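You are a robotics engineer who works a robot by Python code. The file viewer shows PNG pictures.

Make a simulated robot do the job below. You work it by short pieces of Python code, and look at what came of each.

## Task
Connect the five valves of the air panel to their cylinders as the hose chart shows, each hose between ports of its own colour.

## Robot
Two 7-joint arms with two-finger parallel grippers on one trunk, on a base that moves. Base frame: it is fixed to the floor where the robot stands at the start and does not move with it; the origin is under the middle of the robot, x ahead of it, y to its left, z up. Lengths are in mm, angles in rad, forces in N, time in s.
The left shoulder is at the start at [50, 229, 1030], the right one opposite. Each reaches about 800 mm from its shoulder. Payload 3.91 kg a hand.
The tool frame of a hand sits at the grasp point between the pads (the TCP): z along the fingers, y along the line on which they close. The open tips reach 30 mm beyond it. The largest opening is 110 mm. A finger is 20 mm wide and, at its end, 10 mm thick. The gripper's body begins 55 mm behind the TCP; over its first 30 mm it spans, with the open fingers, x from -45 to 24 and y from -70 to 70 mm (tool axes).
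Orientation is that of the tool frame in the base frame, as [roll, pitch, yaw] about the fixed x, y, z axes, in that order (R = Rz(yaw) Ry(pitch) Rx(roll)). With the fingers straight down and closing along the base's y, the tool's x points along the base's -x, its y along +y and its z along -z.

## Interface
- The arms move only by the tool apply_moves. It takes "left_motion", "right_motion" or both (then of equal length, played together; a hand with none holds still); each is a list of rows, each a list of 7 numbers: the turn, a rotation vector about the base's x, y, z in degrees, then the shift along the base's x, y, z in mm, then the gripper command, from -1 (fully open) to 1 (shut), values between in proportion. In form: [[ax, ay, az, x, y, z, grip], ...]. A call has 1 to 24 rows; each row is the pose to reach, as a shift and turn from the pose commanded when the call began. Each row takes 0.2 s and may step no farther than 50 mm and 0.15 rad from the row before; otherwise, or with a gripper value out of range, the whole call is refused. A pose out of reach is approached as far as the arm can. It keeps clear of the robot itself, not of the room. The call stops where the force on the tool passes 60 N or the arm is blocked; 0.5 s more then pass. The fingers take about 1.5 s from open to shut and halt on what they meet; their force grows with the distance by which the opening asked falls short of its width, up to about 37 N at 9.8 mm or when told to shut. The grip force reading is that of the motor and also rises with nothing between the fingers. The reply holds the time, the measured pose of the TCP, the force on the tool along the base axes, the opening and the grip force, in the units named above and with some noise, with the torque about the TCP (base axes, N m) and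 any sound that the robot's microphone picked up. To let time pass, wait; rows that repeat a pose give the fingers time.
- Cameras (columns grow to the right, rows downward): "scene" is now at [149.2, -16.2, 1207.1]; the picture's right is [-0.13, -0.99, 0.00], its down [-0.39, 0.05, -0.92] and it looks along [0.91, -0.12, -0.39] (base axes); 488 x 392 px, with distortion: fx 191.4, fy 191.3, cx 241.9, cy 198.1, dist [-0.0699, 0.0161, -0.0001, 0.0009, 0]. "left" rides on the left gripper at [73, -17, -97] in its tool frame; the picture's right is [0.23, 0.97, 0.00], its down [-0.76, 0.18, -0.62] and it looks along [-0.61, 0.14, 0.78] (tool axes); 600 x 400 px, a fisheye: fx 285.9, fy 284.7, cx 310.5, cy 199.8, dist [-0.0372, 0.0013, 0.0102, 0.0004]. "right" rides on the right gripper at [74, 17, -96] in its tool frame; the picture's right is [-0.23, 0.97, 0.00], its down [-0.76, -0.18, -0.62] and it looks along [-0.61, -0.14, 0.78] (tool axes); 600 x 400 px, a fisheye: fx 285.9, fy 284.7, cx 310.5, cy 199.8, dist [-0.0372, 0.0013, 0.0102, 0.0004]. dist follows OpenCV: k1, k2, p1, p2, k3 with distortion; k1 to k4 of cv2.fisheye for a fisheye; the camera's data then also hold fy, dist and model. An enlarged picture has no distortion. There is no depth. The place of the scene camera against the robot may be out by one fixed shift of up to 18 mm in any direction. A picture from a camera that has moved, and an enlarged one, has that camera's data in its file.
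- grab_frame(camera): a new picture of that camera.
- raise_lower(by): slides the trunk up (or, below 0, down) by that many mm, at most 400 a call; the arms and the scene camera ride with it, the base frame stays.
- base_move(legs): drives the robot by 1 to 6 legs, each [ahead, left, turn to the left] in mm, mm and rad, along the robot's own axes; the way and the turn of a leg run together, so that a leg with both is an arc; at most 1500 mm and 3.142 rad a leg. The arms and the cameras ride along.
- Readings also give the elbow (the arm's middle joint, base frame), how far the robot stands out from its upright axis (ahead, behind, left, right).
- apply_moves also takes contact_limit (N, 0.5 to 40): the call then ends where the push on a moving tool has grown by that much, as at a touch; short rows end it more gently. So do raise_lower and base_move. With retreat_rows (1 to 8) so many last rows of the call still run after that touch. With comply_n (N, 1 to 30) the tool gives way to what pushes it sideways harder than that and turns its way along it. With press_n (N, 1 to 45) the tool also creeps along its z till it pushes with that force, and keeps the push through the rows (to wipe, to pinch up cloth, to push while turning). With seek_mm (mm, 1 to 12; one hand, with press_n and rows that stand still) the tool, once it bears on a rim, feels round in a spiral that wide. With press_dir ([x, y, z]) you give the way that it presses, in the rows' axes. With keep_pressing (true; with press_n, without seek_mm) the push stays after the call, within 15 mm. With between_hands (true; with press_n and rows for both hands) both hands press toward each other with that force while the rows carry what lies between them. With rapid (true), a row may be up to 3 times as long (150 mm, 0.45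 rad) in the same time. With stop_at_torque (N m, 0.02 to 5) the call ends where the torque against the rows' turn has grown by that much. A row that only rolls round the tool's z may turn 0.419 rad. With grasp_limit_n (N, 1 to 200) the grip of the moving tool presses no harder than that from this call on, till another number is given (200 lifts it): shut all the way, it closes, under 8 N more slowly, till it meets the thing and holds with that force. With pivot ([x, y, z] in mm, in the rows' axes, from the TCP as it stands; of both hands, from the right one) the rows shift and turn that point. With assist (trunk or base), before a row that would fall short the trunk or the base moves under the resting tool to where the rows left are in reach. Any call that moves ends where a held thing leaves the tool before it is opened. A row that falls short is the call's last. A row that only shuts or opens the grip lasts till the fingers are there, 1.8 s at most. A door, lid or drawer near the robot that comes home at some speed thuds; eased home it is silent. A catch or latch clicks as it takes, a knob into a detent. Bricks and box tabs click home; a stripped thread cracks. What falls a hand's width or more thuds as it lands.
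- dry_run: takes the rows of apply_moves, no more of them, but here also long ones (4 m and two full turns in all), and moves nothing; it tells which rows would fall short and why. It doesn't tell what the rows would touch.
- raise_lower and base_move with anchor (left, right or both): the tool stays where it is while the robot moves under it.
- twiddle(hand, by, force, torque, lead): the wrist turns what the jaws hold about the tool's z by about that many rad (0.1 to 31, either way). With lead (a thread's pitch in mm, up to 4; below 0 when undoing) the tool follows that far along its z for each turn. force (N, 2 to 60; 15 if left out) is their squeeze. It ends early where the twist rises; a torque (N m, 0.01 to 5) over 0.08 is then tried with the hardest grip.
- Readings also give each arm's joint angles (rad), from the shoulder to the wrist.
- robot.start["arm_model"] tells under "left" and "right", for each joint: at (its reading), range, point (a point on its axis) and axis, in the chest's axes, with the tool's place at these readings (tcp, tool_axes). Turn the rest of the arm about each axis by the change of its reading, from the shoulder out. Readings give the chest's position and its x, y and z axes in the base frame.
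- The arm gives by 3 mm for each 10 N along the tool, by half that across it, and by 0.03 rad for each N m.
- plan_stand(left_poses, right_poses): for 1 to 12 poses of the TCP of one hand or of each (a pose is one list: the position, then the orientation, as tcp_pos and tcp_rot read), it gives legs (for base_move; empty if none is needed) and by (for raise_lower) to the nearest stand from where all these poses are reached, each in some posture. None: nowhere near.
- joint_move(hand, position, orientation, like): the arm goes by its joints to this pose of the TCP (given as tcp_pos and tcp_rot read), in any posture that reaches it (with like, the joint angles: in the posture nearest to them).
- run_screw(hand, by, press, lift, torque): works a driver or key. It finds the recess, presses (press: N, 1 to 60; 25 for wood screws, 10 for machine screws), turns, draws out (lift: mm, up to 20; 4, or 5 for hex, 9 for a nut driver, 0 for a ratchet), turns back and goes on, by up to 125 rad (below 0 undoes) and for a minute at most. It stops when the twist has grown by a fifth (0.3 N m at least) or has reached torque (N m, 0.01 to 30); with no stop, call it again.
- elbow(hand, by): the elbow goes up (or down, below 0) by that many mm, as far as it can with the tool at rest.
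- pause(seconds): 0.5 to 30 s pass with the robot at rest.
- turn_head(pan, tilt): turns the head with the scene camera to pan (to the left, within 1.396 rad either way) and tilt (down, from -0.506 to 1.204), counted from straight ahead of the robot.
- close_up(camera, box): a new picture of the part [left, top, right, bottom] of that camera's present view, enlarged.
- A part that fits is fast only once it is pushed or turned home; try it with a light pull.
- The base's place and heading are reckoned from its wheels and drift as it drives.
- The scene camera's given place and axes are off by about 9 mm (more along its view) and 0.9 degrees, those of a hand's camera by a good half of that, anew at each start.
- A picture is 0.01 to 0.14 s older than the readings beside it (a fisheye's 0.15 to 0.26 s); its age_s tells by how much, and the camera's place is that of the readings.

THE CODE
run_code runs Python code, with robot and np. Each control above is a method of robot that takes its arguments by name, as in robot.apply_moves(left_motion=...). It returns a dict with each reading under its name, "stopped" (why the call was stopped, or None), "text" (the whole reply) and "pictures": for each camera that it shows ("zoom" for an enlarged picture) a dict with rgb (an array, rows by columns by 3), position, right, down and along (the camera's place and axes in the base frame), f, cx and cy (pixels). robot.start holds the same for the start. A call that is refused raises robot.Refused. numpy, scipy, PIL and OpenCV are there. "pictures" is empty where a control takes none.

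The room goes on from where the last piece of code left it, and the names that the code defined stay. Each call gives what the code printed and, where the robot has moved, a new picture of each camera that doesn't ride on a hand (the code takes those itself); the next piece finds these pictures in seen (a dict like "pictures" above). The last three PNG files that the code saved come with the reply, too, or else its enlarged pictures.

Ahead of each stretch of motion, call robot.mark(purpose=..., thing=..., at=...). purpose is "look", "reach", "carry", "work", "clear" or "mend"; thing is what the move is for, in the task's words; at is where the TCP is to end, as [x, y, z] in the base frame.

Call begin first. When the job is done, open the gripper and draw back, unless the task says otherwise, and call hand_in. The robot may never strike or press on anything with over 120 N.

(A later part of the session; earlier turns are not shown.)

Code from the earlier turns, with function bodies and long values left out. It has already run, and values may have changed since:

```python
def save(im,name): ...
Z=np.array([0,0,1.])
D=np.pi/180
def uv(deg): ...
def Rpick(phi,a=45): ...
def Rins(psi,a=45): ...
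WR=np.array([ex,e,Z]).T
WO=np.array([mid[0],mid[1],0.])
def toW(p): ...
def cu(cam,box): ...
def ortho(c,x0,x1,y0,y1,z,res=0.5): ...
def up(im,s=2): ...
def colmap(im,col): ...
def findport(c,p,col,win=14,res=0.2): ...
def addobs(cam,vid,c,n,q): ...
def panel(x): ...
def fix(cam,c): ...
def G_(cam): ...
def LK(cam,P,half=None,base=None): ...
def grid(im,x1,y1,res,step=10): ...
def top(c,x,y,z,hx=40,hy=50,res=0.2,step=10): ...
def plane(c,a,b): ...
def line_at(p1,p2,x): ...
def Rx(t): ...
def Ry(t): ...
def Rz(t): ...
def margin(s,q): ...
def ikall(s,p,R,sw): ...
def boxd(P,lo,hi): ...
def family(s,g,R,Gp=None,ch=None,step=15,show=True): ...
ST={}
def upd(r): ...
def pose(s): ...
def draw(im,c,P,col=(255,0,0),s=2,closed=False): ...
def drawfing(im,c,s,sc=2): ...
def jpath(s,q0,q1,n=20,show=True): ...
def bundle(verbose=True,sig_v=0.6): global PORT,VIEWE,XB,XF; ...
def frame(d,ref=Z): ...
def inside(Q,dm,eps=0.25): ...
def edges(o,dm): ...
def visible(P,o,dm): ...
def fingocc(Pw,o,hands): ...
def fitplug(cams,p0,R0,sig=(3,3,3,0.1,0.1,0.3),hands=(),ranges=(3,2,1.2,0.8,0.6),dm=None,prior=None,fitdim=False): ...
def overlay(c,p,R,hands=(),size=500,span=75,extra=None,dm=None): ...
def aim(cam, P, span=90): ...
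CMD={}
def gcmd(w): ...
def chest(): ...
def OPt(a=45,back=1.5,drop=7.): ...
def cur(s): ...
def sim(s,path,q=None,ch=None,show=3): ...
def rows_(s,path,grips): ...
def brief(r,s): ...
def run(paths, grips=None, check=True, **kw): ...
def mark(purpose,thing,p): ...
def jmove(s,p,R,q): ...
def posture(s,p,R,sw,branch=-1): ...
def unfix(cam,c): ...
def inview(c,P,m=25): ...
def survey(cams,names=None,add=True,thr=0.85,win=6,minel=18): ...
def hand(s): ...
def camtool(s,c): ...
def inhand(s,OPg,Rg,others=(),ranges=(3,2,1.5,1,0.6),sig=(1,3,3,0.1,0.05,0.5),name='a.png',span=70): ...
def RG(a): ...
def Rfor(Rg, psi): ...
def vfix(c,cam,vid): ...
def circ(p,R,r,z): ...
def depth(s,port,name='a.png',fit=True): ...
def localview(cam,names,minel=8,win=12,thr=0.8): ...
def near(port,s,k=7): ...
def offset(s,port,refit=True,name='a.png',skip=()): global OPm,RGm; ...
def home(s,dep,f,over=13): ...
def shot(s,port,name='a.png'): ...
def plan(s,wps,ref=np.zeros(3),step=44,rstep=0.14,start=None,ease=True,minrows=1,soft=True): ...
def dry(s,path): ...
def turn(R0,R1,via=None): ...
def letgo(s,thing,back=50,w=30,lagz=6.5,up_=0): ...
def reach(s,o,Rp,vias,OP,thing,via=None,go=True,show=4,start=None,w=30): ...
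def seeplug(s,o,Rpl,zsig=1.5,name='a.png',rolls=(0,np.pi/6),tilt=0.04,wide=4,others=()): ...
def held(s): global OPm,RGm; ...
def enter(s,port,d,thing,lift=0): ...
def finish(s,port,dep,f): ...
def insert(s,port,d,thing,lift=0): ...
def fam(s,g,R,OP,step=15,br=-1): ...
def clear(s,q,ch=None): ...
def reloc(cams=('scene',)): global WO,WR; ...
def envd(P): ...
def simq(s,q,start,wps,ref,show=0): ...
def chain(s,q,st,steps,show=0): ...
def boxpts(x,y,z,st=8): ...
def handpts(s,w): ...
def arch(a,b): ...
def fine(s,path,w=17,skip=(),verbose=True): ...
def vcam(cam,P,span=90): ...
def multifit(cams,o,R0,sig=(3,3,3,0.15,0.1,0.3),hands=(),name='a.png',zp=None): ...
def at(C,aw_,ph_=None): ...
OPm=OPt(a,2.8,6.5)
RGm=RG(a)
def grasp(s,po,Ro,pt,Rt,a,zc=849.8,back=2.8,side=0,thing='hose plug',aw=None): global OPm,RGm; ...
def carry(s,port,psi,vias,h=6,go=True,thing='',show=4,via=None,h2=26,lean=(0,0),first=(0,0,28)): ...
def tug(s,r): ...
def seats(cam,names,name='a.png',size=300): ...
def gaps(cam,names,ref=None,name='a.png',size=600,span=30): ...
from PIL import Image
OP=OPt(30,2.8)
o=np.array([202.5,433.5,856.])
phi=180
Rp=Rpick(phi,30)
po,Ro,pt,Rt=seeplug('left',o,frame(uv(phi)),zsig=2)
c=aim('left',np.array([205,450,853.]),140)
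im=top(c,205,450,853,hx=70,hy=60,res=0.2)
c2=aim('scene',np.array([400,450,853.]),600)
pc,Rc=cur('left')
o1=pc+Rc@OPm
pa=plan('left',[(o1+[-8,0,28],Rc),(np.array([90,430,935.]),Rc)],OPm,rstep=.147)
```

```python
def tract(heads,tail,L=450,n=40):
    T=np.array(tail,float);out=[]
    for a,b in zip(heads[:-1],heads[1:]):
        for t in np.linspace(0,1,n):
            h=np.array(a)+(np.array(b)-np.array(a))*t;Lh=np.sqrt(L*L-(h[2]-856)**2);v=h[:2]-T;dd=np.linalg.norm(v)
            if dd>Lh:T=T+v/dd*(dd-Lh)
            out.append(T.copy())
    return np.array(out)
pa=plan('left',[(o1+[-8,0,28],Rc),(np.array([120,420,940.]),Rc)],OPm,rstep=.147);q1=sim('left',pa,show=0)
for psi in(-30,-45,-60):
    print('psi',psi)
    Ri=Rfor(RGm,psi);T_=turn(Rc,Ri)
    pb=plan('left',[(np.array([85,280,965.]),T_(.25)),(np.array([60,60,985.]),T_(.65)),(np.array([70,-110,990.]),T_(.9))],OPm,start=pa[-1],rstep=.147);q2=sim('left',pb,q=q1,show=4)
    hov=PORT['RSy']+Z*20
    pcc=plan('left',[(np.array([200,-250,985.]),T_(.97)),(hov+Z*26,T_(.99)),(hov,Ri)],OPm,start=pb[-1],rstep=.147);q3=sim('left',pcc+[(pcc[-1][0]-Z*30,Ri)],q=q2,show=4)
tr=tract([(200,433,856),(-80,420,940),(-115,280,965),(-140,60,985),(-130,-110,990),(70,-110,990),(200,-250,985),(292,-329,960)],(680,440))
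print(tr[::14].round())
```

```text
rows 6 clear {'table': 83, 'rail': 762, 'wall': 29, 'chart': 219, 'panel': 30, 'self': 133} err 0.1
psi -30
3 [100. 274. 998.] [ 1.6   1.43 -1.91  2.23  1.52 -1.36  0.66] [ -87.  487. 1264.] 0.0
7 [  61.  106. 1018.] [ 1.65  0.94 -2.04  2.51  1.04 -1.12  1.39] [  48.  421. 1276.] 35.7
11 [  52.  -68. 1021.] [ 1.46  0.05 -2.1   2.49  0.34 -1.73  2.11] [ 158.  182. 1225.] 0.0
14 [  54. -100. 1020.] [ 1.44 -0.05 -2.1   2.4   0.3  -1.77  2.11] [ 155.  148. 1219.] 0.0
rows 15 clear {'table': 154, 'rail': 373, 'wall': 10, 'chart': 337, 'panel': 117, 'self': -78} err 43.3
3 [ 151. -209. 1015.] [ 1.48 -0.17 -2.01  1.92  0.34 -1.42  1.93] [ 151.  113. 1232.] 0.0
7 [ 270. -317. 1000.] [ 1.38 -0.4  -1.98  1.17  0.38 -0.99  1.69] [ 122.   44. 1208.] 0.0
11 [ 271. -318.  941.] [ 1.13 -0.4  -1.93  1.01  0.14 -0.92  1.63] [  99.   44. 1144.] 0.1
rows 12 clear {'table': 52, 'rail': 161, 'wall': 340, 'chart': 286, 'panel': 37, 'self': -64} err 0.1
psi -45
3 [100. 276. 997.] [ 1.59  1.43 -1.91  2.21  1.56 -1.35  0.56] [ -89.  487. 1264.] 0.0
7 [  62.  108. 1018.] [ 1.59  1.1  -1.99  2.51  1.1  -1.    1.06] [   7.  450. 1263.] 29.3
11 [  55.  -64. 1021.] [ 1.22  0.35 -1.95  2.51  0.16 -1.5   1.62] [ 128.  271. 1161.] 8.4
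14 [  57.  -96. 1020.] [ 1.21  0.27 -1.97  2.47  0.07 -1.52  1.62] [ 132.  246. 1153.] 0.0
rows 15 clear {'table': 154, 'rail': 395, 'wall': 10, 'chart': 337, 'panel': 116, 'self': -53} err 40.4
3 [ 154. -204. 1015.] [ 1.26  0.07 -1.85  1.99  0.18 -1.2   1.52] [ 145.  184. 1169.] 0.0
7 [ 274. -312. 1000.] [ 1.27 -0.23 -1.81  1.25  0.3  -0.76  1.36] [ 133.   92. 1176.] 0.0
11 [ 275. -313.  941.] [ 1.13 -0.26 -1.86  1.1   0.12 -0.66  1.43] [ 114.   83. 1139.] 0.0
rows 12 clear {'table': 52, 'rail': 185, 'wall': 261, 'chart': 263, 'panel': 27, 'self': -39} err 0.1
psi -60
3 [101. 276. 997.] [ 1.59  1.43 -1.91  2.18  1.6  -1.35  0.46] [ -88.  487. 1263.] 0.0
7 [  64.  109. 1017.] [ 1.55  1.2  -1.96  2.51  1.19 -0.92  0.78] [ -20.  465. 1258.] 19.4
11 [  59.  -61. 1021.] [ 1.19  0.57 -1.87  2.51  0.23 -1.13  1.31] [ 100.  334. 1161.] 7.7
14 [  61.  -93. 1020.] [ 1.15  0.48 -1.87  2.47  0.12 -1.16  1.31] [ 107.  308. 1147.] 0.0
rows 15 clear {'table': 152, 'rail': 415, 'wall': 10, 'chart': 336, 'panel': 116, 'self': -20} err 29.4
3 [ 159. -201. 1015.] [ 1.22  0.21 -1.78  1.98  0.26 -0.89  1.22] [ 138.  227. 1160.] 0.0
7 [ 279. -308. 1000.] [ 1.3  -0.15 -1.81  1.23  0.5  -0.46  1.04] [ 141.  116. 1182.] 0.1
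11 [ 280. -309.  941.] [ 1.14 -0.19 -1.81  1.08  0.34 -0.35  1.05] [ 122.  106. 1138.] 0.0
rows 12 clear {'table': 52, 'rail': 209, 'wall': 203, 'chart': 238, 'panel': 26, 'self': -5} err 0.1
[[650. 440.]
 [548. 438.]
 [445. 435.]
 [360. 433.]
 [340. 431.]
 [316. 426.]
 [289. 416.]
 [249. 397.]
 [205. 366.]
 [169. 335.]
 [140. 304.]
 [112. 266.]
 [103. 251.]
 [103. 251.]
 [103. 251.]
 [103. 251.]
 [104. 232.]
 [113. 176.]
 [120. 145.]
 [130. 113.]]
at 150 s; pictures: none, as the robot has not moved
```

```python
pa=plan('left',[(o1+[-8,0,28],Rc),(np.array([130,420,940.]),Rc)],OPm,rstep=.147);q1=sim('left',pa,show=0)
B=230
vs=[((125,280,965),.1),((135,100,985),.3),((200,-100,990),.65),((275,-290,1000),.97)]
for psi in(-45,-60):
    print('psi',psi)
    Ri=Rfor(RGm,psi);T_=turn(Rc,Ri)
    pb=plan('left',[(np.array(p,float),T_(t)) for p,t in vs],OPm,start=pa[-1],rstep=.147);q2=sim('left',pb,q=q1,show=3)
    hov=PORT['RSy']+Z*20
    pcc=plan('left',[(hov+Z*26,T_(.99)),(hov,Ri)],OPm,start=pb[-1],rstep=.147);q3=sim('left',pcc+[(pcc[-1][0]-Z*30,Ri)],q=q2,show=4);fine('left',pcc+[(pcc[-1][0]-Z*20,Ri)],17,skip=('RSy',))
tr=tract([(200,433,856),(130-B,420,940)]+[np.array(p)-[B,0,0] for p,t in vs]+[vs[-1][0],(292,-329,960)],(680,440))
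print(tr[::14].round())
```

```text
rows 6 clear {'table': 81, 'rail': 761, 'wall': 34, 'chart': 218, 'panel': 29, 'self': 132} err 0.1
psi -45
2 [149. 309. 987.] [ 1.57  1.19 -1.92  1.8   1.74 -1.56  0.52] [ -16.  463. 1262.] 0.0
5 [ 147.  179. 1009.] [ 1.59  1.02 -1.85  2.07  1.68 -1.38  0.85] [  28.  437. 1267.] 0.0
8 [ 155.   48. 1021.] [ 1.58  0.72 -1.8   2.17  1.43 -1.2   1.18] [  97.  372. 1267.] 0.0
11 [ 193.  -78. 1024.] [ 1.53  0.38 -1.8   2.05  1.01 -1.09  1.36] [ 145.  280. 1254.] 0.0
14 [ 233. -203. 1027.] [ 1.45  0.07 -1.81  1.76  0.6  -0.99  1.42] [ 158.  184. 1226.] 0.0
17 [ 259. -273. 1028.] [ 1.38 -0.11 -1.83  1.5   0.37 -0.86  1.42] [ 150.  130. 1206.] 0.1
18 [ 260. -274. 1028.] [ 1.38 -0.11 -1.83  1.5   0.37 -0.86  1.42] [ 150.  129. 1206.] 0.0
rows 19 clear {'table': 144, 'rail': 222, 'wall': 31, 'chart': 315, 'panel': 104, 'self': 31} err 0.1
3 [ 275. -313.  972.] [ 1.23 -0.25 -1.88  1.19  0.21 -0.7   1.45] [ 127.   86. 1165.] 0.1
5 [ 275. -313.  941.] [ 1.16 -0.27 -1.9   1.1   0.13 -0.66  1.48] [ 117.   80. 1146.] 0.0
rows 6 clear {'table': 52, 'rail': 184, 'wall': 357, 'chart': 263, 'panel': 27, 'self': 2} err 0.1
   fine {}
psi -60
2 [149. 309. 987.] [ 1.57  1.19 -1.92  1.79  1.75 -1.56  0.49] [ -16.  462. 1262.] 0.0
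5 [ 147.  180. 1009.] [ 1.58  1.03 -1.85  2.06  1.7  -1.38  0.77] [  26.  438. 1266.] 0.0
8 [ 156.   50. 1020.] [ 1.57  0.75 -1.79  2.15  1.49 -1.17  1.01] [  91.  379. 1263.] 0.0
11 [ 195.  -76. 1024.] [ 1.5   0.45 -1.77  2.03  1.11 -0.98  1.09] [ 137.  300. 1246.] 0.0
14 [ 237. -200. 1027.] [ 1.4   0.16 -1.76  1.74  0.73 -0.77  1.07] [ 154.  213. 1213.] 0.0
17 [ 264. -270. 1028.] [ 1.33 -0.01 -1.75  1.48  0.54 -0.59  1.02] [ 151.  161. 1192.] 0.1
18 [ 264. -271. 1028.] [ 1.33 -0.01 -1.75  1.48  0.54 -0.59  1.02] [ 150.  160. 1191.] 0.0
rows 19 clear {'table': 144, 'rail': 245, 'wall': 31, 'chart': 292, 'panel': 104, 'self': 42} err 0.1
3 [ 280. -309.  972.] [ 1.19 -0.16 -1.78  1.16  0.43 -0.41  0.99] [ 130.  114. 1153.] 0.1
5 [ 280. -309.  941.] [ 1.12 -0.18 -1.78  1.08  0.36 -0.36  0.99] [ 119.  107. 1133.] 0.0
rows 6 clear {'table': 52, 'rail': 208, 'wall': 342, 'chart': 238, 'panel': 26, 'self': 12} err 0.1
   fine {}
[[650. 440.]
 [541. 438.]
 [430. 435.]
 [341. 433.]
 [333. 432.]
 [318. 428.]
 [301. 423.]
 [277. 411.]
 [249. 392.]
 [223. 370.]
 [198. 341.]
 [172. 300.]
 [151. 257.]
 [132. 203.]
 [118. 144.]
 [116. 130.]
 [116. 130.]
 [122. 110.]
 [126. 100.]
 [130.  89.]]
at 150 s; pictures: none, as the robot has not moved
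```

```python
print(WO,WR,toW(np.zeros(3)));print({k:v for k,v in ST.items() if 'base' in k or 'stand' in k or 'reach' in k});print(ST['text'])
```

```text
[ 578.42 -174.16    0.  ] [[ 0.96  0.29  0.  ]
 [-0.29  0.96  0.  ]
 [ 0.    0.    1.  ]] [-604.06   -4.15    0.  ]
{'stands out': [567.0, 295.0, 537.0, 441.0]}
clock: 149.8
left_tcp_pos: [922.4, 169.7, 881.0]
left_tcp_rot: [3.14, -0.525, 2.841]
left_wrist_force: [-0.2, 0.4, 1.4]
left_mean force: [-0.11, -0.16, -0.22]
left_torque: [0.0, -0.01, 0.01]
left_gripper_width: 16.8
left_grasp_force: 36.6
left_joint angles: [1.278, 0.824, -1.939, 0.796, 1.822, -1.541, -0.056]
left_elbow: [760.1, 183.8, 1195.3]
right_tcp_pos: [650.7, -379.2, 1413.5]
right_tcp_rot: [3.139, 0.001, 2.837]
right_wrist_force: [0.7, -0.5, 0.0]
right_mean force: [0.08, -0.18, -0.05]
right_torque: [0.02, 0.04, 0.01]
right_gripper_width: 110.1
right_grasp_force: 0.0
right_joint angles: [2.33, 0.559, -1.415, 1.634, -0.824, 2.019, -1.834]
right_elbow: [495.0, -596.6, 1462.4]
left joints allow a turn about the tool's z of: [2.967, -3.142]
trunk travel left (down, up): [-494.0, 9.0]
robot x, y, heading: [375.9, -158.4, -0.301]
stands out: [567.0, 295.0, 537.0, 441.0]
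chest position: [373.9, -160.0, 1268.8]
chest axes: [[0.9538, -0.3003, 0.0], [0.3003, 0.9538, 0.0], [0.0, 0.0, 1.0]]
head pan, tilt: [0.0, 0.899]
at 150 s; pictures: none, as the robot has not moved
```

```python
B=255;TH='yellow hose for V4 / RIGHT SLIDE'
mark('carry',TH,pa[-1][0]-[B,0,0])
r=run({'left':pa})
r=upd(robot.base_move(legs=[[-B,0,0]]));CMD.clear();brief(r,'left')
c=aim('scene',np.array([250,380,856.]),600);save(up(c['rgb'],2),'a.png')
```

```text
left t 151.3 tcp [158.1 419.3 964.6] F [-0.4  0.3 -0.3] w 16.8 gf 37.2 q [ 1.48  1.2  -1.92  1.43  1.71 -1.64  0.21] el [ -16.  462. 1256.] ch [-198.9  -48.5 1274.6] stop None
  >> left joints allow a turn about the tool's z of: [3.142, -2.793]
   err [ 1.3 -0.8  1.2] [ 0.01 -0.23 -0.  ]
left t 153.5 tcp [-83.1 417.8 964.4] F [ 0.6  0.4 -1.5] w 16.8 gf 36.6 q [ 1.48  1.2  -1.92  1.43  1.71 -1.64  0.21] el [-258.  463. 1257.] ch [-441.5  -47.  1275.2] stop None
at 154 s; pictures: scene, a.png
```

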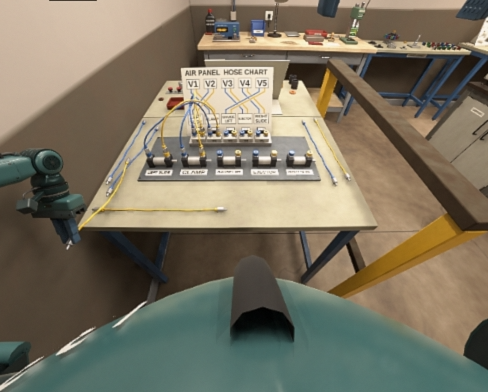

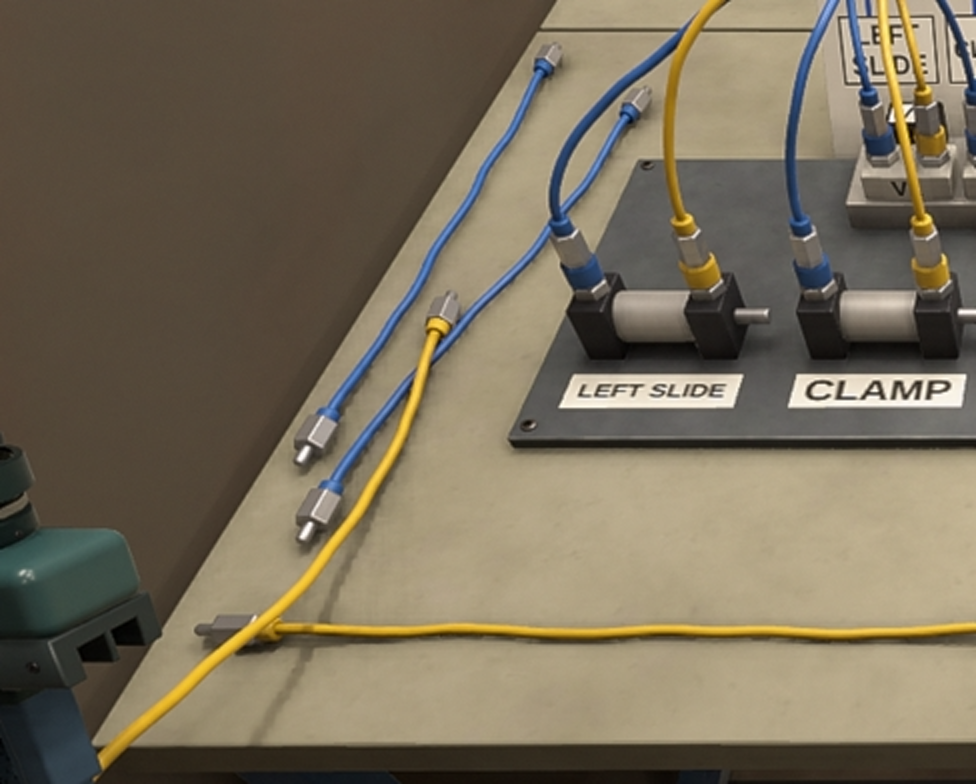

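```python
Bd=np.array([-199-chest()[0],0,0]);print(Bd)
psi=-55;pc,Rc=cur('left');Ri=Rfor(RGm,psi);T_=turn(Rc,Ri)
vs=[((125,280,985),.1),((135,100,995),.3),((200,-100,995),.65),((275,-290,1000),.97)]
pb=plan('left',[(np.array(p,float)-Bd,T_(t)) for p,t in vs],OPm,rstep=.147);q2=sim('left',pb,show=0)
mark('carry',TH,pb[-1][0]+Bd)
r=run({'left':pb})
c=aim('scene',np.array([150,150,856.]),800);save(up(c['rgb'],2),'a.png')
```

```text
[242.49   0.     0.  ]
rows 19 clear {'table': 158, 'rail': 237, 'wall': 30, 'chart': 518, 'panel': 263, 'self': 38} err 0.1
left t 157.9 tcp [  20.  -271.1 1028.3] F [-0.4  1.1  1. ] w 16.8 gf 37.2 q [ 1.3  -0.02 -1.74  1.5   0.42 -0.7   1.15] el [ -90.  153. 1191.] ch [-441.5  -47.1 1275.3] stop None
  >> left joints allow a turn about the tool's z of: [5.585, -2.618]
   err [-0.   0.5  0.6] [0.02 0.11 0.06]
at 158 s; pictures: scene, a.png
```

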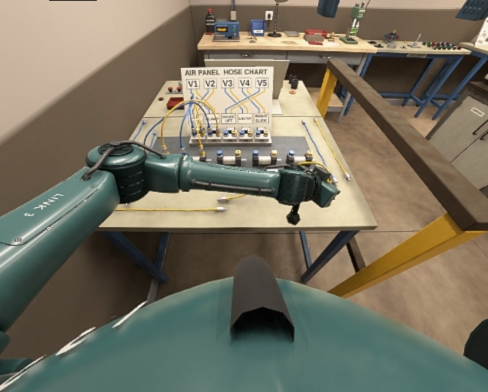

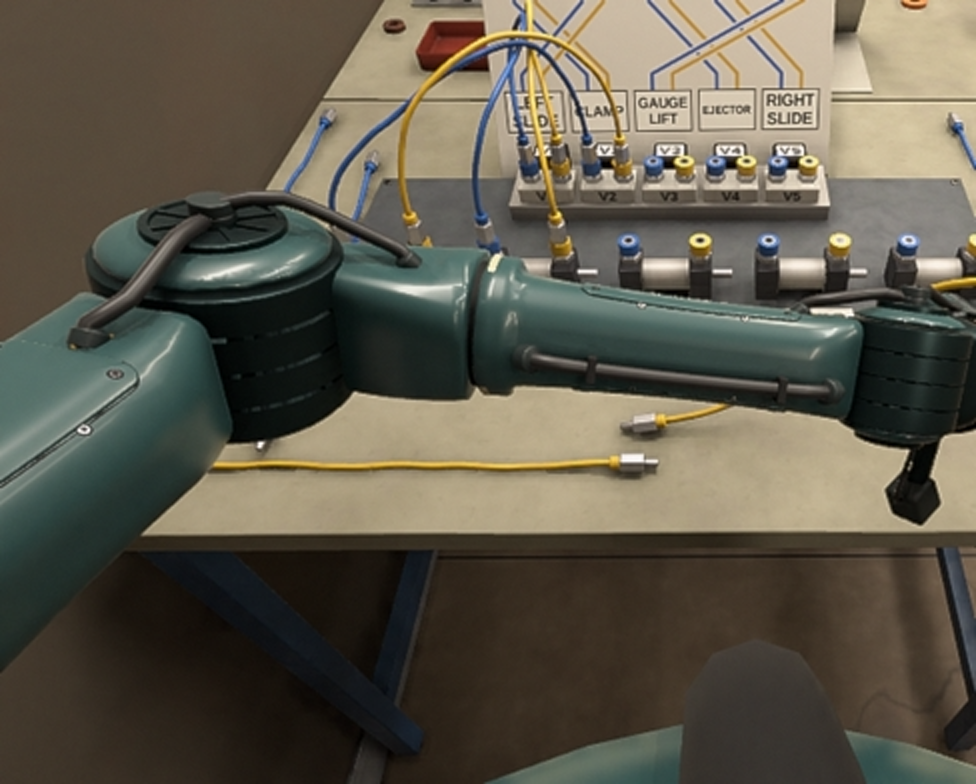

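```python
r=upd(robot.base_move(legs=[[250,0,0]]));CMD.clear();brief(r,'left')
out=survey(['scene','left'],add=False,win=12)
for c in out:print(c,[(n,(q-PORT[n]).round(1)) for n,q,_ in out[c]])
```

```text
left t 160.1 tcp [ 274.1 -274.7 1028.1] F [ 0.1  0.1 -0.3] w 16.8 gf 36.9 q [ 1.3  -0.02 -1.74  1.5   0.42 -0.7   1.15] el [ 164.  150. 1187.] ch [-186.9  -49.9 1274.7] stop None
scene 3 mean off [ 0.48 -3.12  0.  ]
left 1 mean off [ 1.52 -3.78  0.  ]
scene [('GLb', array([ 0.6, -3.1,  0. ])), ('GLy', array([ 0.5, -3. ,  0. ])), ('EJb', array([ 0.3, -3.2,  0. ]))]
left [('RSb', array([ 1.5, -3.8,  0. ]))]
at 160 s; pictures: scene, ports.png
```

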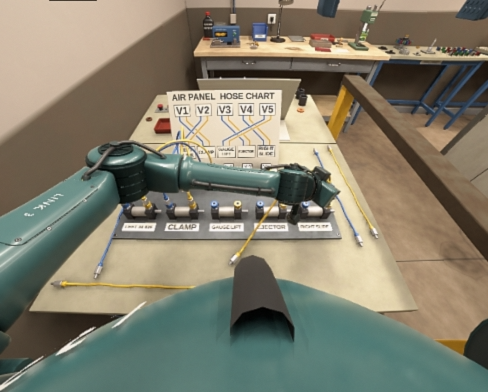

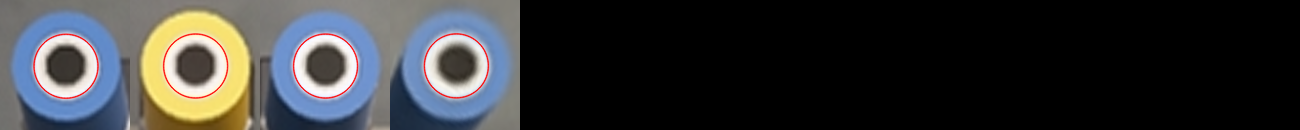

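```python
WO=WO+WR@[0.6,-3.2,0];CMD.clear()
pc,Rc=cur('left');o1=pc+Rc@OPm;print(o1)
hov=PORT['RSy']+Z*(13+7)
pcc=plan('left',[(hov+Z*22,Ri),(hov,Ri)],OPm,rstep=.147);sim('left',pcc,show=0);fine('left',pcc+[(pcc[-1][0]-Z*20,Ri)],17,skip=('RSy',))
mark('carry',TH,pcc[-1][0]);r=run({'left':pcc})
d=offset('left','RSy')
```

```text
[ 286.01 -289.88 1000.34]
rows 5 clear {'table': 82, 'rail': 201, 'wall': 345, 'chart': 260, 'panel': 56, 'self': 15} err 0.1
   fine {}
left t 161.5 tcp [ 276.8 -310.8  971.5] F [ 0.3 -0.7  0.6] w 16.8 gf 37.3 q [ 1.13 -0.15 -1.75  1.23  0.26 -0.56  1.13] el [ 140.  111. 1144.] ch [-187.4  -46.6 1274.7] stop None
  >> left joints allow a turn about the tool's z of: [5.236, -2.094]
   err [-1.1 -0.5  0.1] [ 0.1  -0.02 -0.18]
left 2 mean off [ 0.23 -0.85  0.  ]
  view ['RSy', 'RSb'] [ 1.03 -0.02 -0.38] [0.01 0.   0.02] res 0.2
  in hand [11.53 -0.3  33.44] [ 0.88 -0.    0.48] cost 0.027
  tip - port [-0.07  0.86  7.29] dir [-0.01  0.02 -1.  ]
at 162 s; pictures: scene, ports.png, a.png
```

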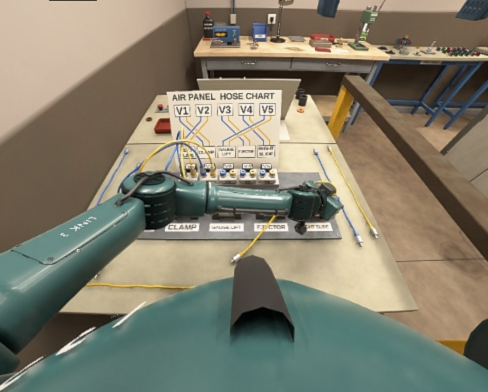

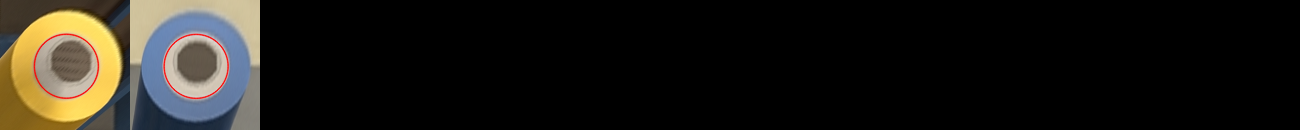

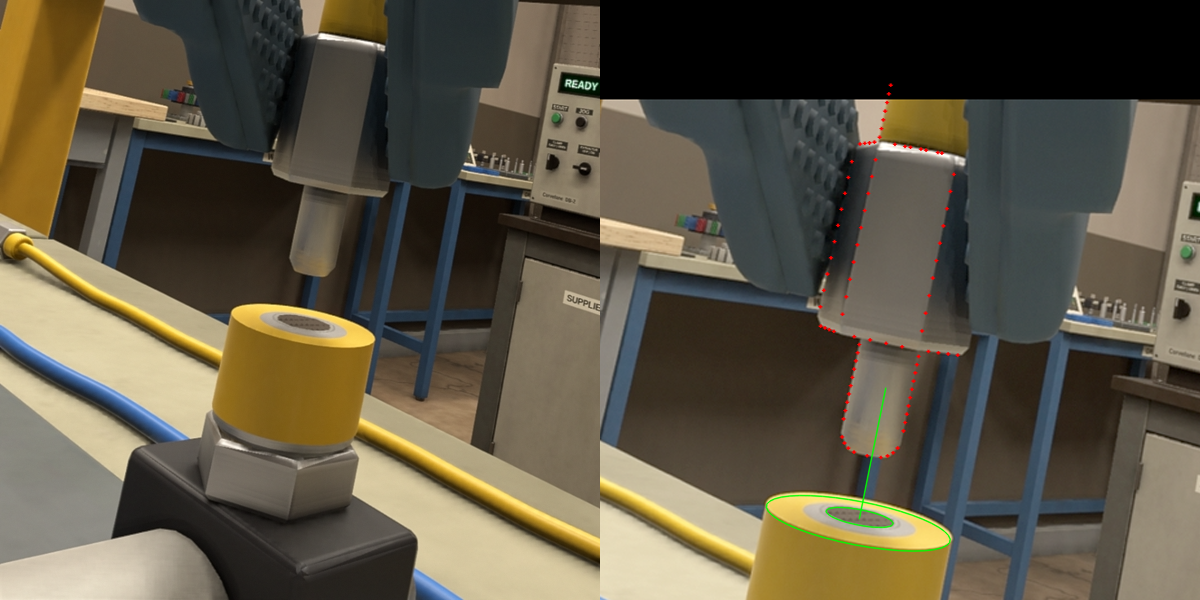

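```python
d=insert('left','RSy',d,TH)
```

```text
left t 162.9 tcp [ 278.6 -311.7  960.7] F [-1.4  1.7  3. ] w 16.8 gf 37.1 q [ 1.11 -0.16 -1.76  1.2   0.23 -0.53  1.15] el [ 134.  106. 1138.] ch [-188.   -46.3 1274.2] stop None
  >> left joints allow a turn about the tool's z of: [5.236, -2.094]
   err [ 0.5 -0.5  2.1] [ 0.18  0.07 -0.28]
entered 3.3 F [-1.4  1.7  3. ]
left t 164.7 tcp [ 276.  -309.6  949.9] F [-4.4  7.8 25.4] w 16.7 gf 36.6 q [ 1.05 -0.16 -1.73  1.16  0.13 -0.5   1.16] el [ 127.  110. 1123.] ch [-189.4  -45.4 1275.5] stop None
  >> left joints allow a turn about the tool's z of: [5.236, -1.92]
  >> heard: snap
   err [-2.   1.6 13.6] [-1.39 -1.09 -0.3 ]
left t 165.4 tcp [ 277.7 -310.3  951.3] F [ 0.2  0.8 -6.8] w 16.7 gf 37.7 q [ 1.1  -0.17 -1.77  1.18  0.2  -0.53  1.18] el [ 132.  107. 1139.] ch [-186.7  -48.  1274. ] stop None
  >> left joints allow a turn about the tool's z of: [5.236, -2.094]
   err [-0.3  0.9 -3.5] [ 0.07 -0.08  0.22]
SEATED RSy
at 165 s; pictures: scene, a.png
```

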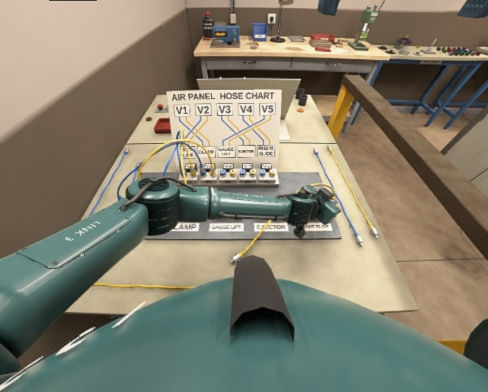

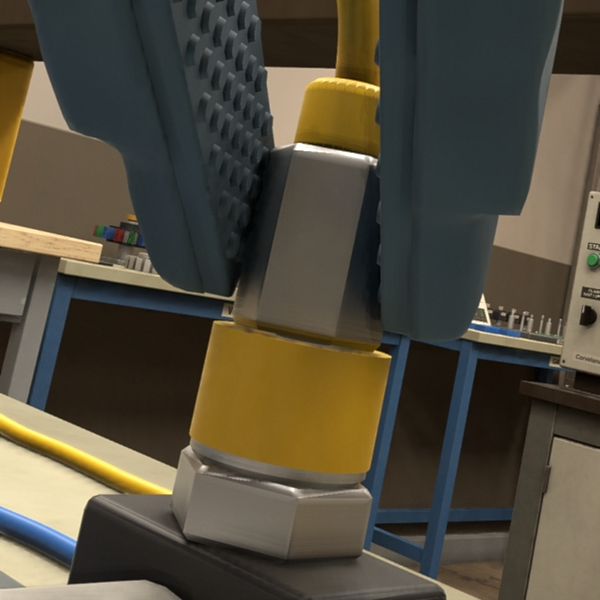

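```python
c=aim('scene',np.array([220,-180,930.]),480);save(up(c['rgb'],2),'a.png')
save(robot.grab_frame(camera='left')['pictures']['left']['rgb'],'b.png')
save(robot.grab_frame(camera='right')['pictures']['right']['rgb'],'c.png')
```

```text
at 165 s; pictures: a.png, b.png, c.png
```

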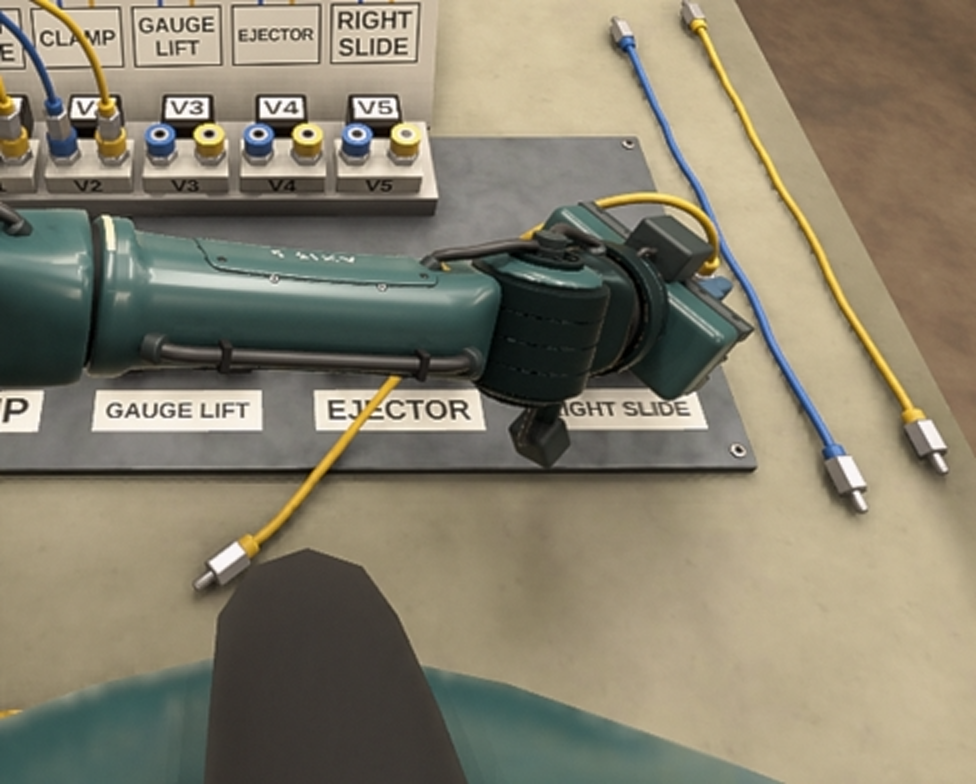

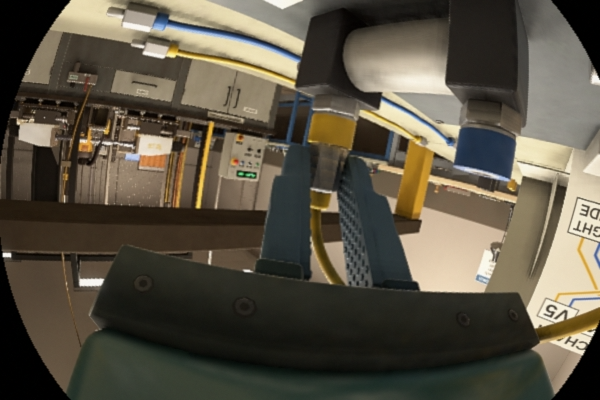

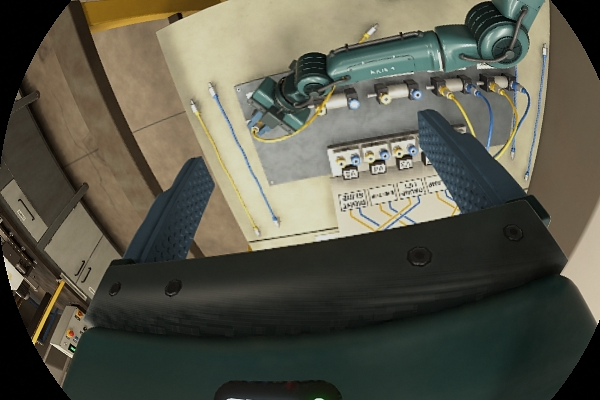

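```python
c=aim('right',np.array([250,-220,970.]),330);save(up(c['rgb'][::-1,::-1],1.6),'a.png') if False else Image.fromarray(c['rgb'][::-1,::-1]).resize((1080,720),Image.LANCZOS).save('a.png')
print(c['position'])
def hit(c,u,v,z):
    d=c['along']+c['right']*(u-c['cx'])/c['f']+c['down']*(v-c['cy'])/c['f'];return c['position']+d*(z-c['position'][2])/d[2]
cs=aim('scene',np.array([220,-180,930.]),480)
a_=hit(cs,214/2,576/2,856);b_=hit(cs,250/2,546/2,856);print(a_,b_)
ph=np.arctan2(*(a_-b_)[1::-1])/D;print(ph)
cams=[aim('scene',a_,80)]
p4,R4=multifit(cams,a_,frame(uv(ph)),zp=(856,1,.05),name='b.png')
```

```text
[  77.37 -161.61 1509.18]
[136.37 -26.43 856.  ] [154.27 -47.88 856.  ]
129.8400787142699
  cost 0.0569 [98] [138.16 -25.02 855.7 ] phi 127.3 dz 0.002
at 165 s; pictures: a.png, b.png
```

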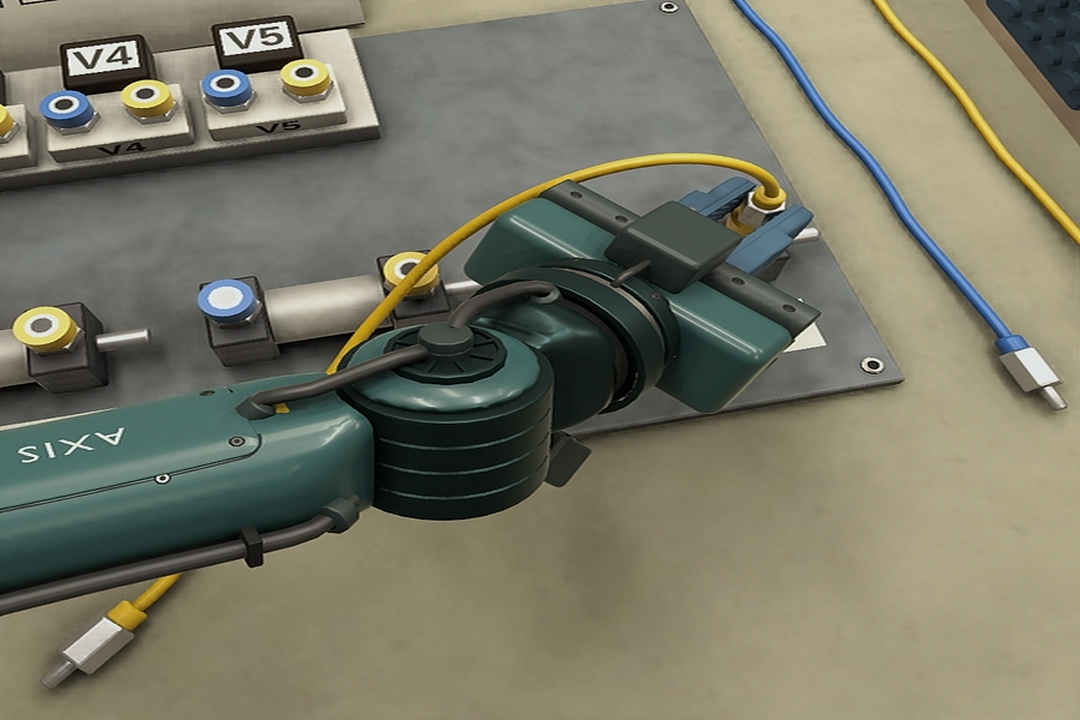

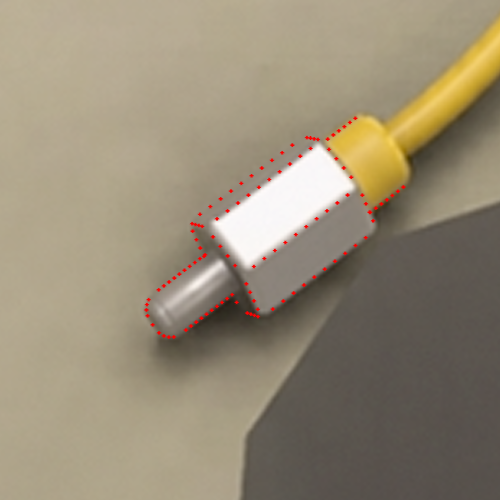

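```python
def portfit(s,port,As,psis,w=17):
    for a in As:
        for psi in psis:
            R=Rins(psi,a);p=PORT[port]-R@OPt(a,2.8)
            out=fine(s,[(p,R),(p-R[:,2]*40,R)],w,skip=(port,),verbose=False)
            print(a,psi,{k:v[:2] for k,v in out.items() if v[0]<15})
portfit('left','V4y',(30,35,40,45),(-60,-45,-30,-15))
o=p4.copy();o[2]=856;phi=127.3;a=40;Rp=Rpick(phi,a);OP=OPt(a,2.8)
pc,Rc=cur('left');st=(pc-Z*4-Rc[:,2]*40,Rc)
reach('left',o,Rp,[((232,-315,1000),.15),((185,-270,1020),.5),((160,-130,970),.9)],OP,TH,go=False,show=2,start=st)
```

```text
30 -60 {'fing-port': (11, 'V4b'), 'fing-block': (14, ''), 'body-hose': (-1, 'V2y'), 'cam-port': (10, 'GLb'), 'cam-block': (14, '')}
30 -45 {'fing-port': (9, 'V4b'), 'body-hose': (2, 'V1y'), 'cam-port': (-1, 'GLb'), 'cam-block': (7, '')}
30 -30 {'fing-port': (7, 'V4b'), 'cam-port': (-6, 'GLy'), 'cam-block': (7, '')}
30 -15 {'fing-port': (7, 'V4b'), 'cam-port': (4, 'EJb'), 'cam-block': (7, '')}
35 -60 {'fing-port': (11, 'V4b'), 'body-hose': (0, 'V2y'), 'cam-port': (14, 'GLb')}
35 -45 {'fing-port': (9, 'V4b'), 'body-hose': (5, 'V1y'), 'cam-port': (10, 'GLb')}
35 -30 {'fing-port': (7, 'V4b'), 'cam-port': (-6, 'GLy')}
35 -15 {'fing-port': (7, 'V4b'), 'cam-port': (5, 'GLy')}
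40 -60 {'fing-port': (11, 'V4b'), 'body-hose': (1, 'V2y')}
40 -45 {'fing-port': (8, 'V4b'), 'body-hose': (12, 'V1y')}
40 -30 {'fing-port': (7, 'V4b'), 'cam-port': (6, 'GLy')}
40 -15 {'fing-port': (6, 'V4b'), 'cam-port': (8, 'GLy')}
45 -60 {'fing-port': (11, 'V4b'), 'body-hose': (3, 'V2y')}
45 -45 {'fing-port': (8, 'V4b')}
45 -30 {'fing-port': (6, 'V4b')}
45 -15 {'fing-port': (6, 'V4b')}
1 [ 227. -297. 1024.] [ 1.37 -0.16 -1.78  1.49  0.66 -0.84  1.08] [ 160.  114. 1211.] 0.1
3 [ 204. -297. 1047.] [ 1.51 -0.26 -1.73  1.41  1.11 -1.02  0.88] [ 157.   83. 1254.] 0.0
5 [ 190. -280. 1056.] [ 1.56 -0.32 -1.68  1.28  1.41 -1.24  0.7 ] [ 151.   63. 1268.] 0.0
7 [ 183. -252. 1052.] [ 1.56 -0.38 -1.67  1.12  1.6  -1.47  0.57] [ 143.   47. 1268.] 0.0
9 [ 179. -201. 1029.] [ 1.51 -0.38 -1.72  1.03  1.71 -1.67  0.48] [ 144.   49. 1253.] 0.0
11 [ 175. -144.  993.] [ 1.42 -0.35 -1.81  0.96  1.77 -1.83  0.41] [ 144.   57. 1227.] 0.0
13 [169. -83. 936.] [ 1.32 -0.24 -1.91  1.03  1.75 -1.82  0.38] [ 150.   90. 1195.] 0.0
15 [167. -64. 914.] [ 1.28 -0.21 -1.95  1.02  1.73 -1.81  0.36] [ 148.   98. 1182.] 0.1
16 [167. -63. 914.] [ 1.28 -0.21 -1.95  1.02  1.73 -1.81  0.36] [ 148.   98. 1182.] 0.0
rows 17 clear {'table': 82, 'rail': 193, 'wall': 347, 'chart': 280, 'panel': 30, 'self': -1} err 0.2
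at 165 s; pictures: none, as the robot has not moved
```

```python
a=42;Rp=Rpick(phi,a);OP=OPt(a,2.8)
portfit('left','V4y',(42,),(-48,-43,-38))
r=letgo('left',TH,back=40,lagz=4,w=28)
r=reach('left',o,Rp,[((232,-312,1000),.12),((185,-265,1020),.45),((160,-130,970),.88)],OP,TH,show=0)
c=aim('scene',np.array([220,-180,930.]),480);save(up(c['rgb'],2),'b.png')
po,Ro,pt,Rt=seeplug('left',o,frame(uv(phi)),zsig=2)
```

```text
42 -48 {'fing-port': (9, 'V4b'), 'body-hose': (11, 'V1y')}
42 -43 {'fing-port': (8, 'V4b')}
42 -38 {'fing-port': (8, 'V4b'), 'cam-port': (11, 'GLy')}
left t 167.0 tcp [ 257.8 -285.3  969.6] F [ 0.1 -0.6  0.5] w 27.8 gf 0.0 q [ 1.12 -0.06 -1.75  1.4   0.18 -0.64  1.19] el [ 142.  142. 1135.] ch [-187.1  -48.  1274.5] stop None
  >> left joints allow a turn about the tool's z of: [5.411, -1.92]
   err [-0.3 -2.5 -1.2] [0.13 0.03 0.23]
rows 17 clear {'table': 78, 'rail': 201, 'wall': 345, 'chart': 276, 'panel': 26, 'self': 2} err 0.2
DRY every row is in reach
left t 170.7 tcp [169.9 -62.4 913.2] F [-0.1 -0.1  0.3] w 29.8 gf 0.1 q [ 1.24 -0.21 -1.9   0.97  1.67 -1.87  0.34] el [ 146.   92. 1173.] ch [-187.2  -47.6 1274.3] stop None
  >> left joints allow a turn about the tool's z of: [3.316, -2.618]
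   err [2.  1.7 0.4] [-0.17 -0.16 -0.11]
  cost 0.0439 [117] [136.24 -24.5  855.52] phi 127.5 dz -0.002 roll -3
at 171 s; pictures: scene, b.png, a.png
```

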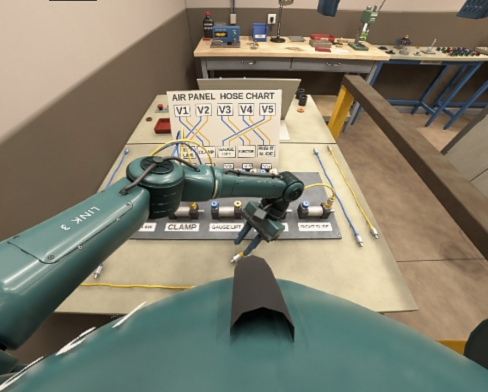

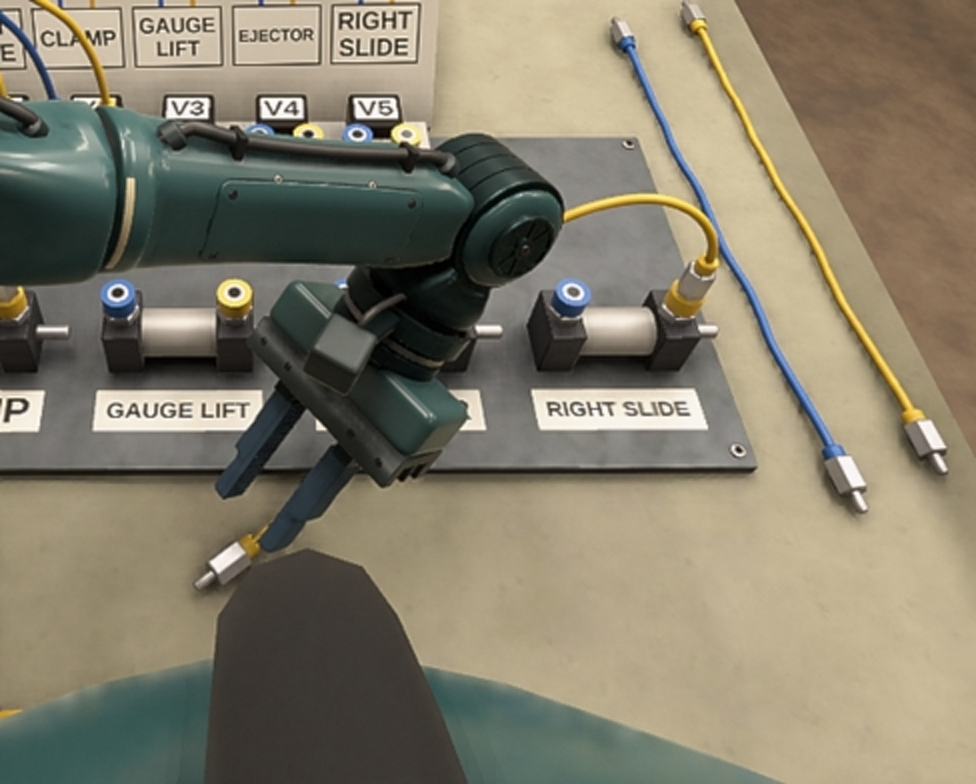

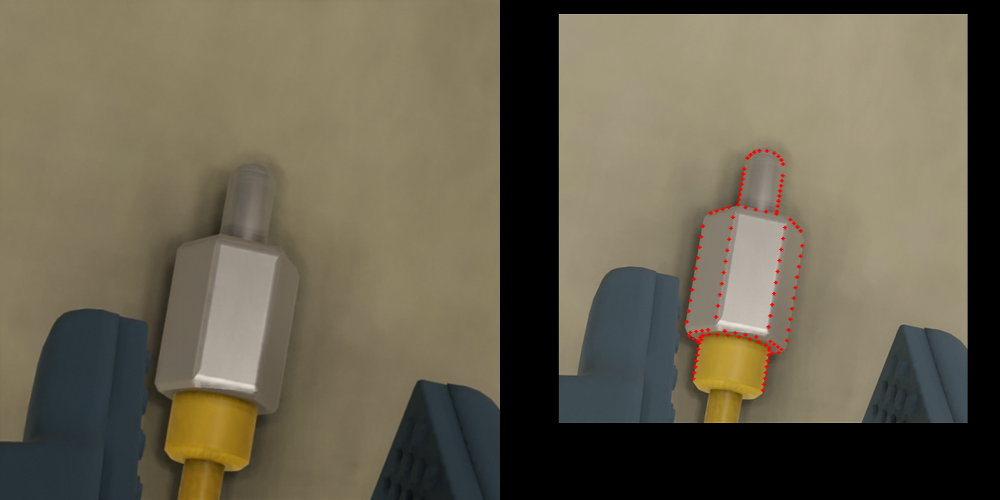

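```python
r=grasp('left',po,Ro,pt,Rt,42,thing=TH)
carry('left','V4y',-43,[((190,-45,975),.45),((320,-75,1000),.92)],h=7,go=False,thing=TH,show=3)
```

```text
shift [-13.41  15.29 -34.23] turn [0.2  0.13 0.36]
left t 171.9 tcp [156.6 -50.4 879.1] F [-0.5 -0.5  1.1] w 29.8 gf 0.0 q [ 1.17 -0.18 -1.93  0.98  1.63 -1.82  0.34] el [ 140.  102. 1152.] ch [-187.3  -47.9 1274.3] stop None
  >> left joints allow a turn about the tool's z of: [3.316, -2.618]
   err [ 2.1 -1.6  0.5] [-0.21  0.16 -0.12]
left t 173.1 tcp [155.5 -48.6 878.7] F [ 0.7  0.6 -0.6] w 16.9 gf 37.0 q [ 1.17 -0.18 -1.93  0.98  1.63 -1.83  0.35] el [ 140.  102. 1152.] ch [-187.2  -47.7 1274.3] stop None
  >> left joints allow a turn about the tool's z of: [3.316, -2.618]
   err [1.  0.1 0.1] [0.09 0.24 0.05]
  held [ 8.05 -0.08 37.03] [ 0.74 -0.    0.67] cost 0.053 axis over corner 6.9
2 [162. -47. 963.] [ 1.37  0.05 -1.79  1.5   1.61 -1.7   0.6 ] [ 167.  178. 1209.] 0.0
5 [ 197.  -53. 1013.] [ 1.47  0.25 -1.69  1.78  1.42 -1.48  0.71] [ 166.  239. 1241.] 0.0
8 [ 252.  -58. 1032.] [ 1.44  0.42 -1.65  1.9   1.11 -1.19  0.77] [ 151.  290. 1235.] 0.0
11 [ 342.  -68. 1030.] [ 1.35  0.45 -1.62  1.71  0.88 -0.84  0.72] [ 143.  298. 1210.] 0.0
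14 [422. -79. 983.] [ 1.27  0.31 -1.64  1.29  0.95 -0.56  0.51] [ 150.  256. 1183.] 0.0
16 [421. -79. 976.] [ 1.25  0.3  -1.64  1.28  0.93 -0.55  0.52] [ 149.  255. 1178.] 0.0
rows 17 clear {'table': 72, 'rail': 312, 'wall': 187, 'chart': 147, 'panel': 34, 'self': 22} err 0.1
   fine {'fing-port': (8, 'V4b', 17), 'fing-block': (20, '', 17), 'cam-port': (17, 'GLy', 17)}
DRY every row is in reach
at 173 s; pictures: scene, a.png
```

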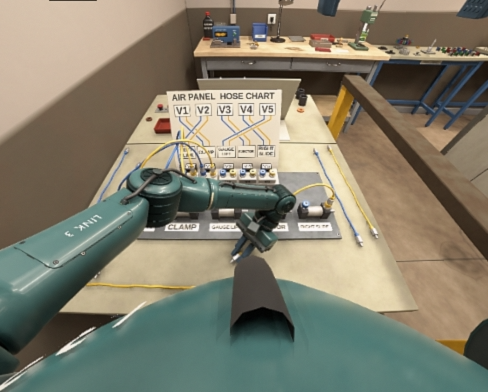

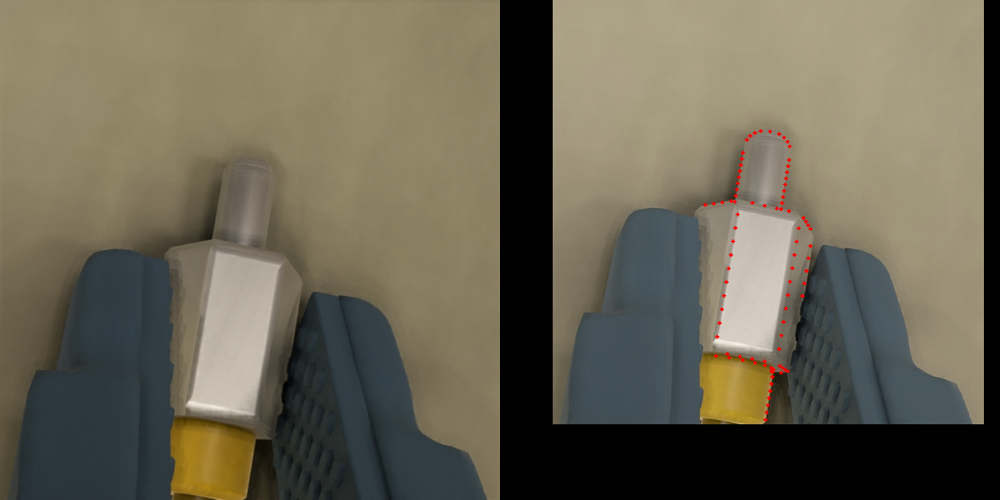

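```python
r=carry('left','V4y',-43,[((190,-55,975),.45),((320,-85,1000),.92)],h=7,thing=TH,show=0)
d=offset('left','V4y')
```

```text
rows 17 clear {'table': 72, 'rail': 312, 'wall': 196, 'chart': 147, 'panel': 34, 'self': 22} err 0.1
   fine {'fing-port': (8, 'V4b', 17), 'fing-block': (20, '', 17), 'cam-port': (17, 'GLy', 17)}
left t 176.9 tcp [422.2 -79.1 976.2] F [ 0.2  0.9 -0.7] w 16.9 gf 37.0 q [ 1.26  0.32 -1.65  1.29  0.93 -0.54  0.54] el [ 150.  260. 1183.] ch [-187.2  -47.7 1274.4] stop None
  >> left joints allow a turn about the tool's z of: [5.411, -3.491]
   err [ 0.7 -0.6  0.7] [-0.16  0.2  -0.15]
left 6 mean off [ 0.43 -1.99  0.  ]
  view ['V4y', 'V4b', 'V5b', 'V3y', 'V5y', 'V3b'] [ 1.28  0.41 -0.65] [0.24 0.   0.06] res 0.5
  in hand [ 8.53 -0.2  36.68] [ 0.76 -0.01  0.65] cost 0.051
  tip - port [-0.69  1.43  7.55] dir [-0.03  0.01 -1.  ]
at 177 s; pictures: scene, ports.png, a.png
```

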